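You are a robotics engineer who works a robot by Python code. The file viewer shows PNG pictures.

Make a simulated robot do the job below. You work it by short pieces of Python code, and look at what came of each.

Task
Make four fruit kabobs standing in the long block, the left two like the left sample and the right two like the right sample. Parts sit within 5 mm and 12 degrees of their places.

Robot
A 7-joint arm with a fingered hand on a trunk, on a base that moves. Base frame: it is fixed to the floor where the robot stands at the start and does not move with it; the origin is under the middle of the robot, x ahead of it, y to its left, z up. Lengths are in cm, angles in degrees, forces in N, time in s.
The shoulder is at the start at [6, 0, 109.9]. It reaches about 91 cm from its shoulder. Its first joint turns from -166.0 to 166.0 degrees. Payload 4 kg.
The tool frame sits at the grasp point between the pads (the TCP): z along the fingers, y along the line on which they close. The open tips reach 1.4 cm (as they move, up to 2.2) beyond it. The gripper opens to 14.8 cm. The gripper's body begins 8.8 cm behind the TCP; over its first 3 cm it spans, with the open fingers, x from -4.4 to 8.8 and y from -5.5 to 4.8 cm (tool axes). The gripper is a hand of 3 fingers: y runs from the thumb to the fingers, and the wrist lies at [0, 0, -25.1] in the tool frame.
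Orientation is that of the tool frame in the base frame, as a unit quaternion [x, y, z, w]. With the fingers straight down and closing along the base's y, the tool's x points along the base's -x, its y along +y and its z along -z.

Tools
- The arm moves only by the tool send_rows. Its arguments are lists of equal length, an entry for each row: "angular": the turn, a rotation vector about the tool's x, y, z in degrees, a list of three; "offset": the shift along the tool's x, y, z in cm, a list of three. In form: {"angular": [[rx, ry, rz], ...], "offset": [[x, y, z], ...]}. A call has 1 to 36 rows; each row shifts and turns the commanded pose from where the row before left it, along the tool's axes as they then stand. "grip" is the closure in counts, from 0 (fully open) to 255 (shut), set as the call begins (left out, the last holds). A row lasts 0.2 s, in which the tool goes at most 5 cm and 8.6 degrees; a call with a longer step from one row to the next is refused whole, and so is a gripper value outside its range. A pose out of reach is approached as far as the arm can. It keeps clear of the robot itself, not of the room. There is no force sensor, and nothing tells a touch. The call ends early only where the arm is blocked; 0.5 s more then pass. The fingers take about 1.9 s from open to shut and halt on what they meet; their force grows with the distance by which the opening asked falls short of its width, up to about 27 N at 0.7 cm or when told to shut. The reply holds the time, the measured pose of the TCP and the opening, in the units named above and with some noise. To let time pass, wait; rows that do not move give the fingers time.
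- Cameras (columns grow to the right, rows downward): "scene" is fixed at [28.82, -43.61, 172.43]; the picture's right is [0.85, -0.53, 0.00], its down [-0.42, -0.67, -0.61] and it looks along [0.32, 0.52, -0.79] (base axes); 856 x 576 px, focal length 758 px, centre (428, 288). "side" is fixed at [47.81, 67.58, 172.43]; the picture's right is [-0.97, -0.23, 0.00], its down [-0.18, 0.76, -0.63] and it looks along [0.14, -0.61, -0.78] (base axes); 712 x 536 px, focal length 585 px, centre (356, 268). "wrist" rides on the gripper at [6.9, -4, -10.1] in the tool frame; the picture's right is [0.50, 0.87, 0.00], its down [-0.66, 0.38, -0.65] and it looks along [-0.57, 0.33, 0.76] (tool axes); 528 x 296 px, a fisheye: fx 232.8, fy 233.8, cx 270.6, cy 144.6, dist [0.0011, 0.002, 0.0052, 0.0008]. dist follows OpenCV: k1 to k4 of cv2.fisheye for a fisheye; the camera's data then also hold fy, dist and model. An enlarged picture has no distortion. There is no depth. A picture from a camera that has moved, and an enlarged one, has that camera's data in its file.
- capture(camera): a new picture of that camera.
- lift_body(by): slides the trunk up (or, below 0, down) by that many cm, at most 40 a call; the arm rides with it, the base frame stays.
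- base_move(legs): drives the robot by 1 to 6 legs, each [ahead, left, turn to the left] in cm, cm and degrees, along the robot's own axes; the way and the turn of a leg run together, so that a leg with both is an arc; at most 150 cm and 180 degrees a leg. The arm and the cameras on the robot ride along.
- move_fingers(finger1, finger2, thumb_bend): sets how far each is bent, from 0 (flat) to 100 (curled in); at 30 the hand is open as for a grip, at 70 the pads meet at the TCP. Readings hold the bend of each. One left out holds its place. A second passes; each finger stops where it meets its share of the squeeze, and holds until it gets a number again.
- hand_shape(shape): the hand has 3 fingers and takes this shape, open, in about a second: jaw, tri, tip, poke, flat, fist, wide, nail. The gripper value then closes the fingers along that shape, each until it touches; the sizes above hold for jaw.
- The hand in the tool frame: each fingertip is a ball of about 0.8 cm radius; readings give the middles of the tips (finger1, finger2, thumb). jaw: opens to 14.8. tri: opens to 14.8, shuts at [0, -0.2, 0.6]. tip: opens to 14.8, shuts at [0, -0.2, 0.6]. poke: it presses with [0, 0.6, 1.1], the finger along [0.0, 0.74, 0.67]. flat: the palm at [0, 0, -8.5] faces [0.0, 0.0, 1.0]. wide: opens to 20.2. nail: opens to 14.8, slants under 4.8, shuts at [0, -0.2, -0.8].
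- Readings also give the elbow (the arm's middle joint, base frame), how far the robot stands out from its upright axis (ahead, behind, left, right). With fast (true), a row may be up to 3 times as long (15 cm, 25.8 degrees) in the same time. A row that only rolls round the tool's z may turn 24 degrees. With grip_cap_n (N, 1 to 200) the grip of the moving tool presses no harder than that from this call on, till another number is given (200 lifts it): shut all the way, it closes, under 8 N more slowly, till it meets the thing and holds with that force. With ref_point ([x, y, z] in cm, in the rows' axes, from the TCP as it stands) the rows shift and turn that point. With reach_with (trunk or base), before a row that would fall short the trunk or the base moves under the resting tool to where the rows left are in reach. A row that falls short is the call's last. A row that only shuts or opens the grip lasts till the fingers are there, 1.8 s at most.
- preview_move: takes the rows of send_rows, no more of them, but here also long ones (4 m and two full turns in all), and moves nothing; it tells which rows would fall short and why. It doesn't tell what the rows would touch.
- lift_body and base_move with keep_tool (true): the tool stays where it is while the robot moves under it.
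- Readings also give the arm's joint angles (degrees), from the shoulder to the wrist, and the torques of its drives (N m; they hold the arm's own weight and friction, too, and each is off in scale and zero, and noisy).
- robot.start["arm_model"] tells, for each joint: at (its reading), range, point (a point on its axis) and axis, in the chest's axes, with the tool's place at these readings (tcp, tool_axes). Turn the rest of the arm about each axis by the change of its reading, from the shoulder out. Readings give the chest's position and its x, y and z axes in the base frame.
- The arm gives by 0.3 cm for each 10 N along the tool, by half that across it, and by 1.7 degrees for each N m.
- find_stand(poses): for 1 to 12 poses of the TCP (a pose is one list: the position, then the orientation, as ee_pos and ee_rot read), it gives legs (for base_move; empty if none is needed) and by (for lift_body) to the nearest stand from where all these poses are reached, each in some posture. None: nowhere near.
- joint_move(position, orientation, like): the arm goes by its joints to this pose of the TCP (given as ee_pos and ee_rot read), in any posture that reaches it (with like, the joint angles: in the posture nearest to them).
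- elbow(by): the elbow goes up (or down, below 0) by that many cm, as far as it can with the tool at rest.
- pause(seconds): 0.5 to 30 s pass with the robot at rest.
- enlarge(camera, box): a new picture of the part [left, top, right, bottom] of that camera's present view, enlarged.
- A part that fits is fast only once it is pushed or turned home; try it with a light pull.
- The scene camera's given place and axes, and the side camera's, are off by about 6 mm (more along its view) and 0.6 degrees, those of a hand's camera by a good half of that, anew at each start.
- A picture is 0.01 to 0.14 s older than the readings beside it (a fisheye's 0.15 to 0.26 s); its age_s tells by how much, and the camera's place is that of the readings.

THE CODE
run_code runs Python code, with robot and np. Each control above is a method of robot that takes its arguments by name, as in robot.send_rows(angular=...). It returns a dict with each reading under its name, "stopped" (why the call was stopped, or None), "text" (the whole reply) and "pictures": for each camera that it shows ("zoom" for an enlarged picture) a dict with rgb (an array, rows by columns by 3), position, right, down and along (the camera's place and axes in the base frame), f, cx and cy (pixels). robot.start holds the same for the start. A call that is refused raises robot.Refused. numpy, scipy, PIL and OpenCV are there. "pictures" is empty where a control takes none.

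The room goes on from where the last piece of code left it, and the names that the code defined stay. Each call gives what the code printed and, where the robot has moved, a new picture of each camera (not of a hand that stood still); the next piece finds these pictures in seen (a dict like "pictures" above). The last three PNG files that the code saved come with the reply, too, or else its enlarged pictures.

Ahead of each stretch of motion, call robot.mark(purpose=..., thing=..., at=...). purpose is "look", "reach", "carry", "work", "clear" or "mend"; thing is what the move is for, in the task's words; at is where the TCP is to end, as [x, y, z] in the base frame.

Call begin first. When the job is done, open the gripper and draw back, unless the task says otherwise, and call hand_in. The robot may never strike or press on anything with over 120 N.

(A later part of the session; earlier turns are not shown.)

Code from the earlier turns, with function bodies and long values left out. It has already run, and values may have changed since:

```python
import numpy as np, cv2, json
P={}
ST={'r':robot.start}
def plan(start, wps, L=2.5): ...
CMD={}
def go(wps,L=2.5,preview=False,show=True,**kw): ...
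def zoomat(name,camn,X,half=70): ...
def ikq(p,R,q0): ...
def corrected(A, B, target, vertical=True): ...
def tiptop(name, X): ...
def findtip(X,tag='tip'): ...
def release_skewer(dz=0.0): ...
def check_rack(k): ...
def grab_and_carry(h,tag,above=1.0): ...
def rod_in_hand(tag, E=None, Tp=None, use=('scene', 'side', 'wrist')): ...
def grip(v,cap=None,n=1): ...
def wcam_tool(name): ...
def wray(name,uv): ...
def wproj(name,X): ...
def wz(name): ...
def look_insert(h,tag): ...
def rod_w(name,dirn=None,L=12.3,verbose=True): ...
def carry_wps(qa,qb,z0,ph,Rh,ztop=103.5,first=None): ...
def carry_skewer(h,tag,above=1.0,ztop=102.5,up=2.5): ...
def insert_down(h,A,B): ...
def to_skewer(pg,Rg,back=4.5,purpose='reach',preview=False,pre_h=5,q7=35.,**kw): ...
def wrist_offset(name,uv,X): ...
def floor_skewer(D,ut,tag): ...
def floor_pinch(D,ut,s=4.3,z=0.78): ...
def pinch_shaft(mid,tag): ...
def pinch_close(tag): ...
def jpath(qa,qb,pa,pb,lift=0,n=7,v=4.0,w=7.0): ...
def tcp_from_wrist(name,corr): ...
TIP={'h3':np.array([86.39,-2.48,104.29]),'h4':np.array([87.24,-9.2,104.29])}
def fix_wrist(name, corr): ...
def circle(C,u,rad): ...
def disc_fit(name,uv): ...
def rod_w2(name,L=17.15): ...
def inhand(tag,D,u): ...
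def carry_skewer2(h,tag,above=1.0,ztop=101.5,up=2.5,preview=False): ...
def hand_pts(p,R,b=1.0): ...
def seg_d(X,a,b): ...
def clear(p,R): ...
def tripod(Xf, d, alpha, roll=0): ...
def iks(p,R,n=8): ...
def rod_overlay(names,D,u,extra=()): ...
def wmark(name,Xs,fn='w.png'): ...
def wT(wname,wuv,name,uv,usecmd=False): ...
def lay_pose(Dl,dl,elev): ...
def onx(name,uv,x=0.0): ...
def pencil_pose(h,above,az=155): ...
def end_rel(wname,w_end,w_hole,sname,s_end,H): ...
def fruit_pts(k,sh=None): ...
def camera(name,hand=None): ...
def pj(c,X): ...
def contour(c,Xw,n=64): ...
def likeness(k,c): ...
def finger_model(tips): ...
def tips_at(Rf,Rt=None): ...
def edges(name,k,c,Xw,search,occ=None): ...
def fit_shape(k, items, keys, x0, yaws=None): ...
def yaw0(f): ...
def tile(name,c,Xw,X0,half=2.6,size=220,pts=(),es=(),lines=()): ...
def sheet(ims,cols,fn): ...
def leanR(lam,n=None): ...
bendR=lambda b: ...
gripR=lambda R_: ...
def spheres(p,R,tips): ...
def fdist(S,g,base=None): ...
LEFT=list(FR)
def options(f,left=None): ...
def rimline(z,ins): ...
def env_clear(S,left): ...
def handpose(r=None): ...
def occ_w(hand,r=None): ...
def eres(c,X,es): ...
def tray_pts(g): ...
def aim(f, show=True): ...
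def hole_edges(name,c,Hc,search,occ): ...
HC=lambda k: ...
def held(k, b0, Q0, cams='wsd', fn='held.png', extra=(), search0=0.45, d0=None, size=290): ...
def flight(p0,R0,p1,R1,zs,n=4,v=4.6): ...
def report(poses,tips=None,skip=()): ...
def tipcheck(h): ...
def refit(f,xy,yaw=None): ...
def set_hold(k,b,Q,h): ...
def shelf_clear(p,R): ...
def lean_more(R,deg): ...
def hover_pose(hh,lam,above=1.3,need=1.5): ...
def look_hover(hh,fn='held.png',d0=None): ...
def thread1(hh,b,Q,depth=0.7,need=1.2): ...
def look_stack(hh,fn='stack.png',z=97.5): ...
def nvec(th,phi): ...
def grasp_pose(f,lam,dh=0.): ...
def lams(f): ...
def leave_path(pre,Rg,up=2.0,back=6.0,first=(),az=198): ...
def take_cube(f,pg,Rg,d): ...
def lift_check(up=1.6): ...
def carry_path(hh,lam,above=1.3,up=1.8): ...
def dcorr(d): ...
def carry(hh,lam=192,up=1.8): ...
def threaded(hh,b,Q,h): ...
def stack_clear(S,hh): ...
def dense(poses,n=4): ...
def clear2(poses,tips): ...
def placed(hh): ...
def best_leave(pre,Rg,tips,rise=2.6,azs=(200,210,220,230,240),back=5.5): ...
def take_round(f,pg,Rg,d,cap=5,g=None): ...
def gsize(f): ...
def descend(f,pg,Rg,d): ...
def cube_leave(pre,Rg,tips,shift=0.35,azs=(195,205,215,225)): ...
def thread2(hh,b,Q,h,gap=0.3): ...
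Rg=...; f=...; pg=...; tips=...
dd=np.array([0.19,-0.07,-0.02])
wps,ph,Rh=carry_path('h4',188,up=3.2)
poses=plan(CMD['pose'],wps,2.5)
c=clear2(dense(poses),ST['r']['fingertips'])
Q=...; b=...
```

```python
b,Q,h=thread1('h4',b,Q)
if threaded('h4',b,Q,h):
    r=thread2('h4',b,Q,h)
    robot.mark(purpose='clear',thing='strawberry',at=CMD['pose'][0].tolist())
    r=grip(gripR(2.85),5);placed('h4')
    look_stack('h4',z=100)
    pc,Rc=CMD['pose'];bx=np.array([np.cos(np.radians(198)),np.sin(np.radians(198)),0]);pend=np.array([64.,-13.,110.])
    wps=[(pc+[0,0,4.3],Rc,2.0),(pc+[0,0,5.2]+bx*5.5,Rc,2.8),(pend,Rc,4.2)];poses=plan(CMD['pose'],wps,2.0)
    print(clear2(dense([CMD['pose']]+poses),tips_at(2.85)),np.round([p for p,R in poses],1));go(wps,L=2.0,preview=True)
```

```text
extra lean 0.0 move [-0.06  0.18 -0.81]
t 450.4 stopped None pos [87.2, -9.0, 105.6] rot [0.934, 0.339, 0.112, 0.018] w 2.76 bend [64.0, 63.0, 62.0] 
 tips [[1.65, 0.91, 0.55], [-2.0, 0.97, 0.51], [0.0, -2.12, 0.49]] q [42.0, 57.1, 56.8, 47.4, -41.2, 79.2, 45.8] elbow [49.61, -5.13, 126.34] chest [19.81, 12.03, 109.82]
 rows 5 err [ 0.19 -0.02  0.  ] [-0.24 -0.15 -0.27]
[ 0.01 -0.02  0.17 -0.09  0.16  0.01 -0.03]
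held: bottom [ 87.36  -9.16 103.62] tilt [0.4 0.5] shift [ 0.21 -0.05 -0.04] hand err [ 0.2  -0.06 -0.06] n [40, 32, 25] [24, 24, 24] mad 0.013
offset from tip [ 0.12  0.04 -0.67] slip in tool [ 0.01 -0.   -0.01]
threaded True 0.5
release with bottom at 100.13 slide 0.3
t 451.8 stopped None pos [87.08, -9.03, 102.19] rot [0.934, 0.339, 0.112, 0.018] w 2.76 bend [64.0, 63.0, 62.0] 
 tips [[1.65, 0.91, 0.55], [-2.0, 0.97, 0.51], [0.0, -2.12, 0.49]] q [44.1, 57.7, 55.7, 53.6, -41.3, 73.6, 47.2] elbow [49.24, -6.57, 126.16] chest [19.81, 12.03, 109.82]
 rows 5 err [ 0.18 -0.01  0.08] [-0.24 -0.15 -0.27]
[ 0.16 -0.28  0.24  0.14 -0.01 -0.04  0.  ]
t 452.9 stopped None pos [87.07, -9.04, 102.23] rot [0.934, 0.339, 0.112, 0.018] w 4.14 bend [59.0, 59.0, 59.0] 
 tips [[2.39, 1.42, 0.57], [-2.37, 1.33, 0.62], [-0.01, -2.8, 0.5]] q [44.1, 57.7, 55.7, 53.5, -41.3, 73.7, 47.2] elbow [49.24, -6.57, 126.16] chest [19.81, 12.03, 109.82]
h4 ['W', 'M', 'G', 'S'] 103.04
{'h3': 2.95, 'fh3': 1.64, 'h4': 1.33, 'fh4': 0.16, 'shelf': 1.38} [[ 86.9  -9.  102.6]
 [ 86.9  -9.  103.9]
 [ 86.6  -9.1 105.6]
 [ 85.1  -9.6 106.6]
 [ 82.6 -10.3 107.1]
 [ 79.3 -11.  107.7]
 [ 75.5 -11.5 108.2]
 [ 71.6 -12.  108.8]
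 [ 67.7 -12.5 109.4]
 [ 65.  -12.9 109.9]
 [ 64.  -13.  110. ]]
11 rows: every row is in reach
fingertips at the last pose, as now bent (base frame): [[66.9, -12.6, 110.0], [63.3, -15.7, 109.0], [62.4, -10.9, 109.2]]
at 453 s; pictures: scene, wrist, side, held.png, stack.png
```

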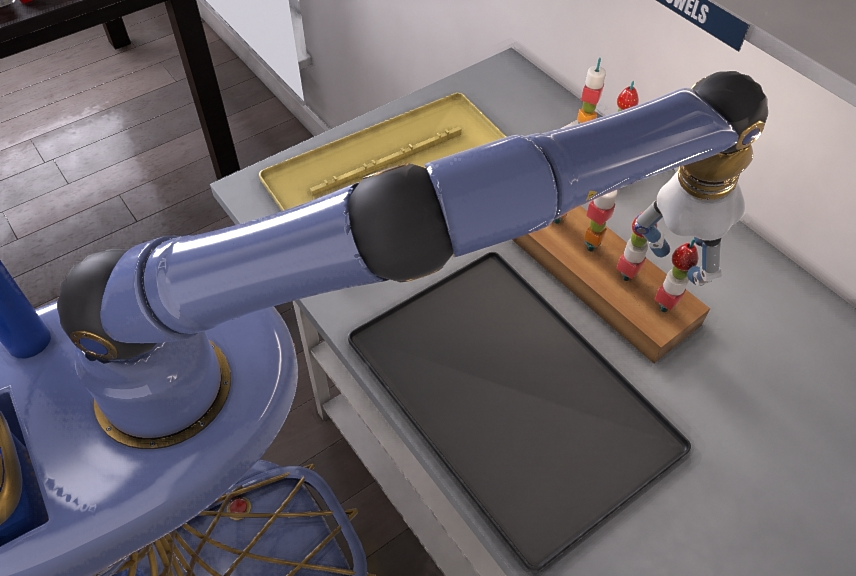

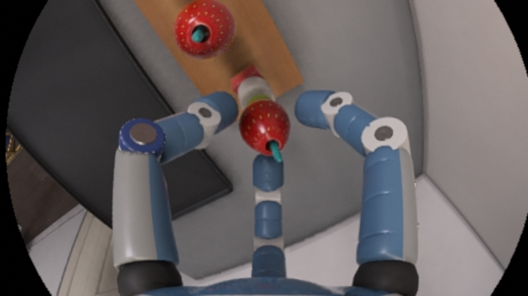

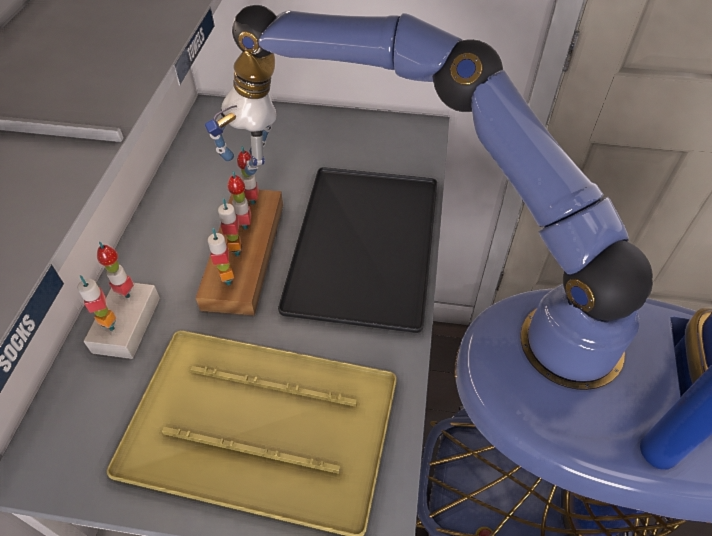

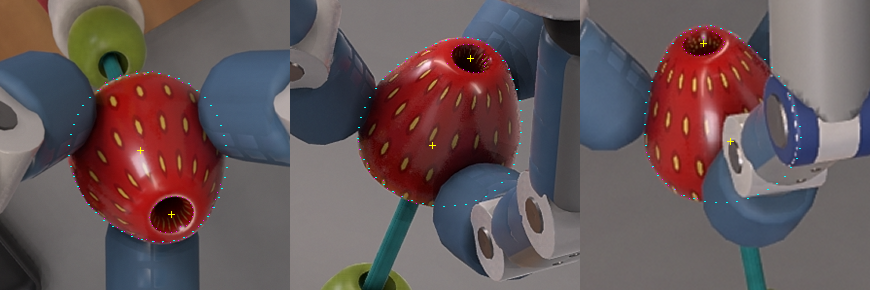

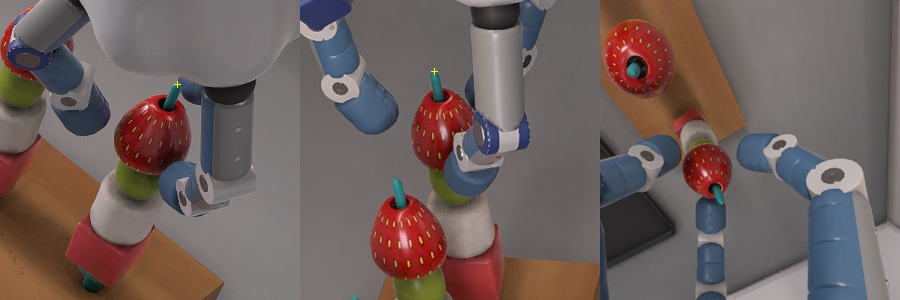

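```python
pend=np.array([59.,-15.,101.])
wps=[(pc+[0,0,4.3],Rc,2.0),(pc+[0,0,5.0]+bx*6.5,Rc,2.8),(pend,Rc,4.0)];poses=plan(CMD['pose'],wps,2.0);D=[CMD['pose']]+poses
cs=[clear2([x],tips_at(2.85+0.3*i)) for i,x in enumerate(D)];print(cs)
if min(min(c.values()) for c in cs[1:] if c)>0.1:
    robot.mark(purpose='clear',thing='fruit kabobs',at=pend.tolist())
    r=go(wps,L=2.0,grip=0,grip_cap_n=5)
```

```text
[{'h3': 2.95, 'fh3': 1.63, 'h4': 1.54, 'fh4': 0.16, 'shelf': 1.81}, {'h3': 2.9, 'fh3': 1.61, 'h4': 1.83, 'fh4': 0.46, 'shelf': 1.62}, {'h3': 2.89, 'fh3': 1.75, 'h4': 2.13, 'fh4': 0.91, 'shelf': 1.37}, {'fh3': 2.67, 'h4': 2.34, 'fh4': 2.29, 'shelf': 1.95}, {'h4': 1.9}, {'h4': 2.21}, {}, {}, {}, {}, {}, {}, {}]
t 455.8 stopped None pos [59.17, -14.98, 101.08] rot [0.934, 0.34, 0.111, 0.017] w 14.76 bend [30.0, 30.0, 30.0] 
 tips [[7.15, 4.08, 0.6], [-7.03, 4.17, 0.68], [0.02, -8.25, 0.66]] q [103.9, 33.5, 75.6, 113.1, -30.3, 51.2, 34.2] elbow [24.86, -7.35, 137.35] chest [19.92, 12.05, 109.83]
 rows 12 err [0.17 0.02 0.08] [-0.19  0.   -0.15]
at 456 s; pictures: scene, wrist, side
```

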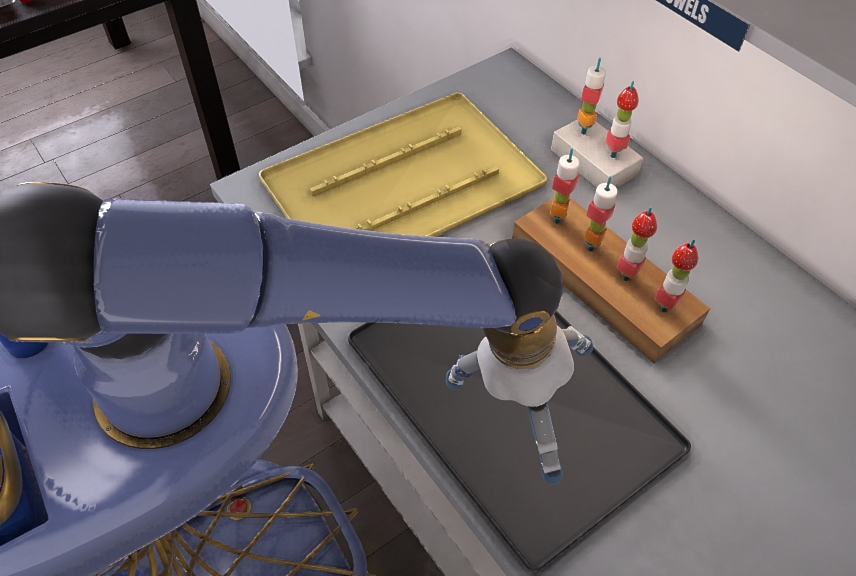

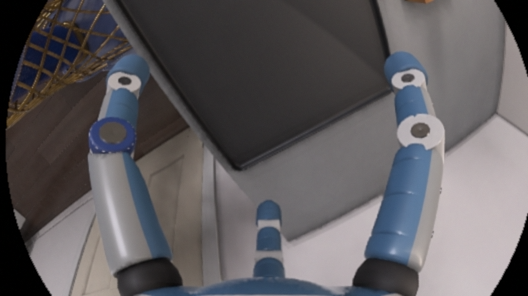

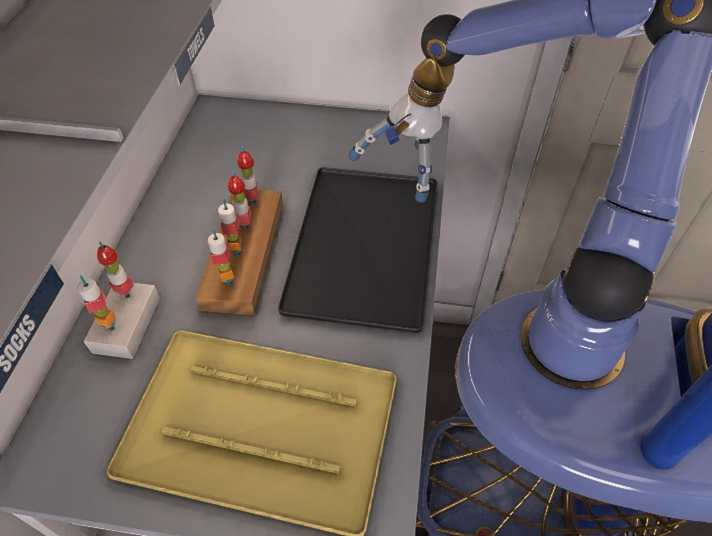

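```python
cols=[('sL',P['sLt'][:2],102.05),('h1',TIP['h1'][:2],102.05),('h2',TIP['h2'][:2],102.05),('sR',P['sRt'][:2],103.05),('h3',TIP['h3'][:2],103.05),('h4',TIP['h4'][:2],103.05)]
for cam,sz,fn in(('scene',110,'final_s.png'),('side',100,'final_d.png')):
    ims=[]
    for n,xy,zt in cols:
        X=np.array([xy[0],xy[1],97.3]);nm=cam[0].replace('s','s' if cam=='scene' else 'd')+'_F';zoomat(nm,cam,X,sz)
        ims.append(tile(nm,camera(nm),None,X,half=7.0,size=400,pts=[np.array([xy[0],xy[1],z]) for z in(104.3,zt,90.05)]))
    sheet(ims,3,fn)
```

```text
Traceback (most recent call last):
  File "code248", line 5, in <module>
    X=np.array([xy[0],xy[1],97.3]);nm=cam[0].replace('s','s' if cam=='scene' else 'd')+'_F';zoomat(nm,cam,X,sz)
                                                                                            ~~~~~~^^^^^^^^^^^^^
  File "code13", line 4, in zoomat
    uv=projc(S0[camn],X);W,H=(856,576) if camn=='scene' else (712,536)
  File "code9", line 14, in projc
    o,R=cam(p,cal);v=(np.asarray(X,float)-o)@R
        ~~~^^^^^^^
TypeError: 'str' object is not callable
at 456 s; pictures: none, as the robot has not moved
```

```python
import linecache,re
src=''.join(linecache.getlines('code9'))
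m=re.search(r'^def cam\(.*?(?=^\S)',src[src.index('def cam('):]+'\nX',re.S|re.M)
i=src.index('def cam(');lines=src[i:].split('\n');blk=[lines[0]]
for l in lines[1:]:
    if l.startswith((' ','\t')): blk.append(l)
    else: break
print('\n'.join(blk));exec('\n'.join(blk),globals())
for cn,sz,fn in(('scene',110,'final_s.png'),('side',100,'final_d.png')):
    ims=[]
    for n,xy,zt in cols:
        X=np.array([xy[0],xy[1],97.3]);nm=('s' if cn=='scene' else 'd')+'_F';zoomat(nm,cn,X,sz)
        ims.append(tile(nm,camera(nm),None,X,half=7.0,size=400,pts=[np.array([xy[0],xy[1],z]) for z in(104.3,zt,90.05)]))
    sheet(ims,3,fn)
```

```text
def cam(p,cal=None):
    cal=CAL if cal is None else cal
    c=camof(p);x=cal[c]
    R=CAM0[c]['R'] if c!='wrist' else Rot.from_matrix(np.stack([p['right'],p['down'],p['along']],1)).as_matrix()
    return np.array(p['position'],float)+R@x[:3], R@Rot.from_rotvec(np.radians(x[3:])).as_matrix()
at 456 s; pictures: final_s.png, final_d.png
```

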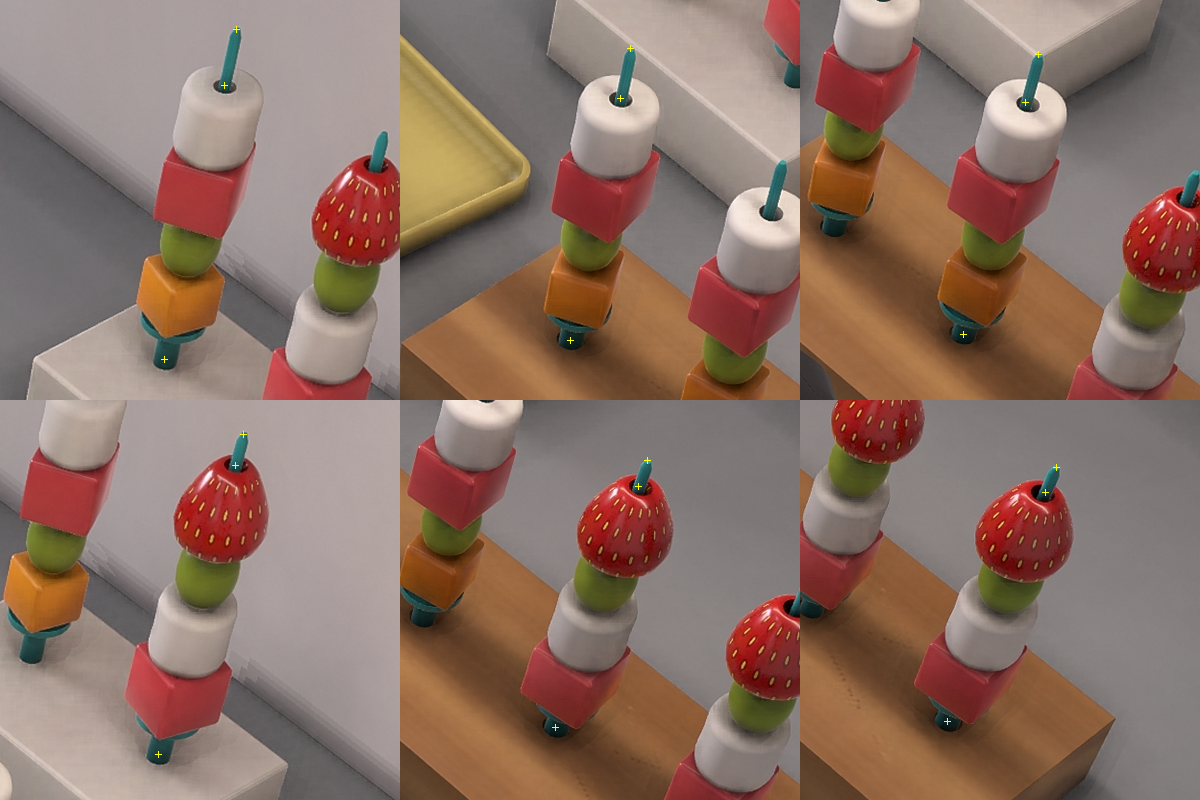

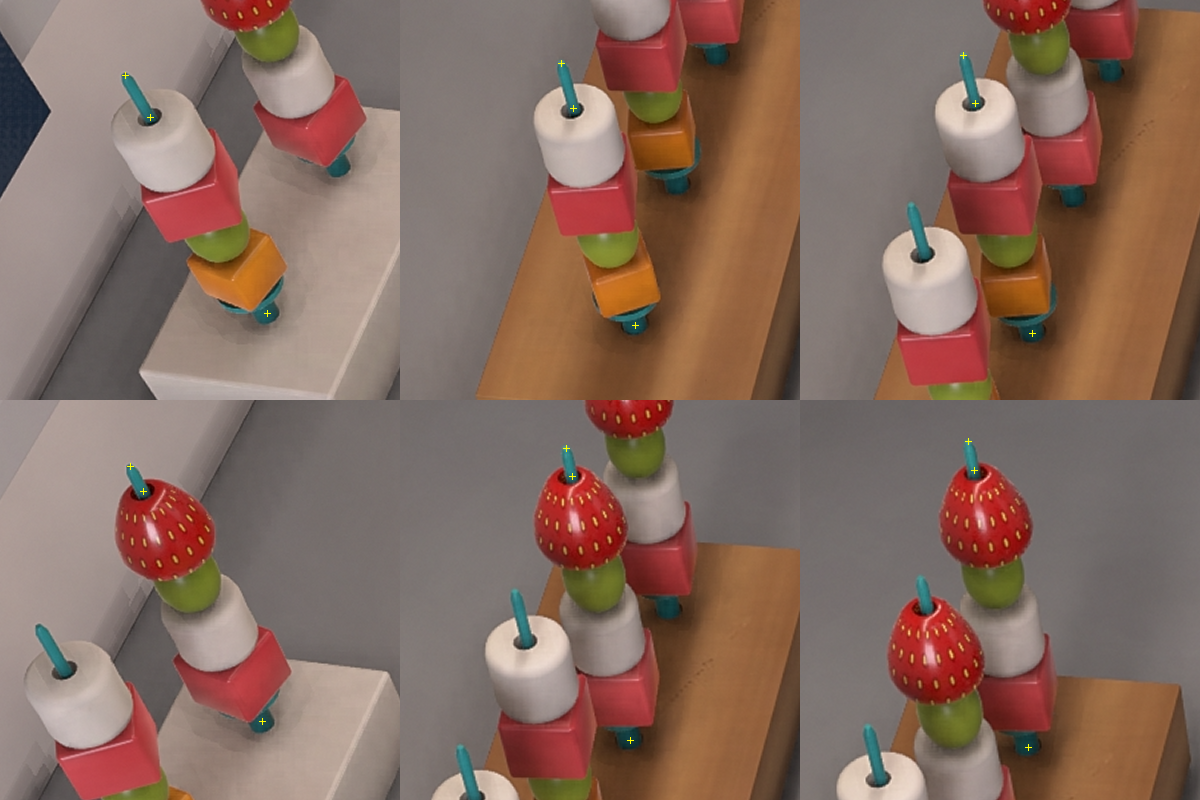

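Request:
hand_in()

```text
Handed in.
```

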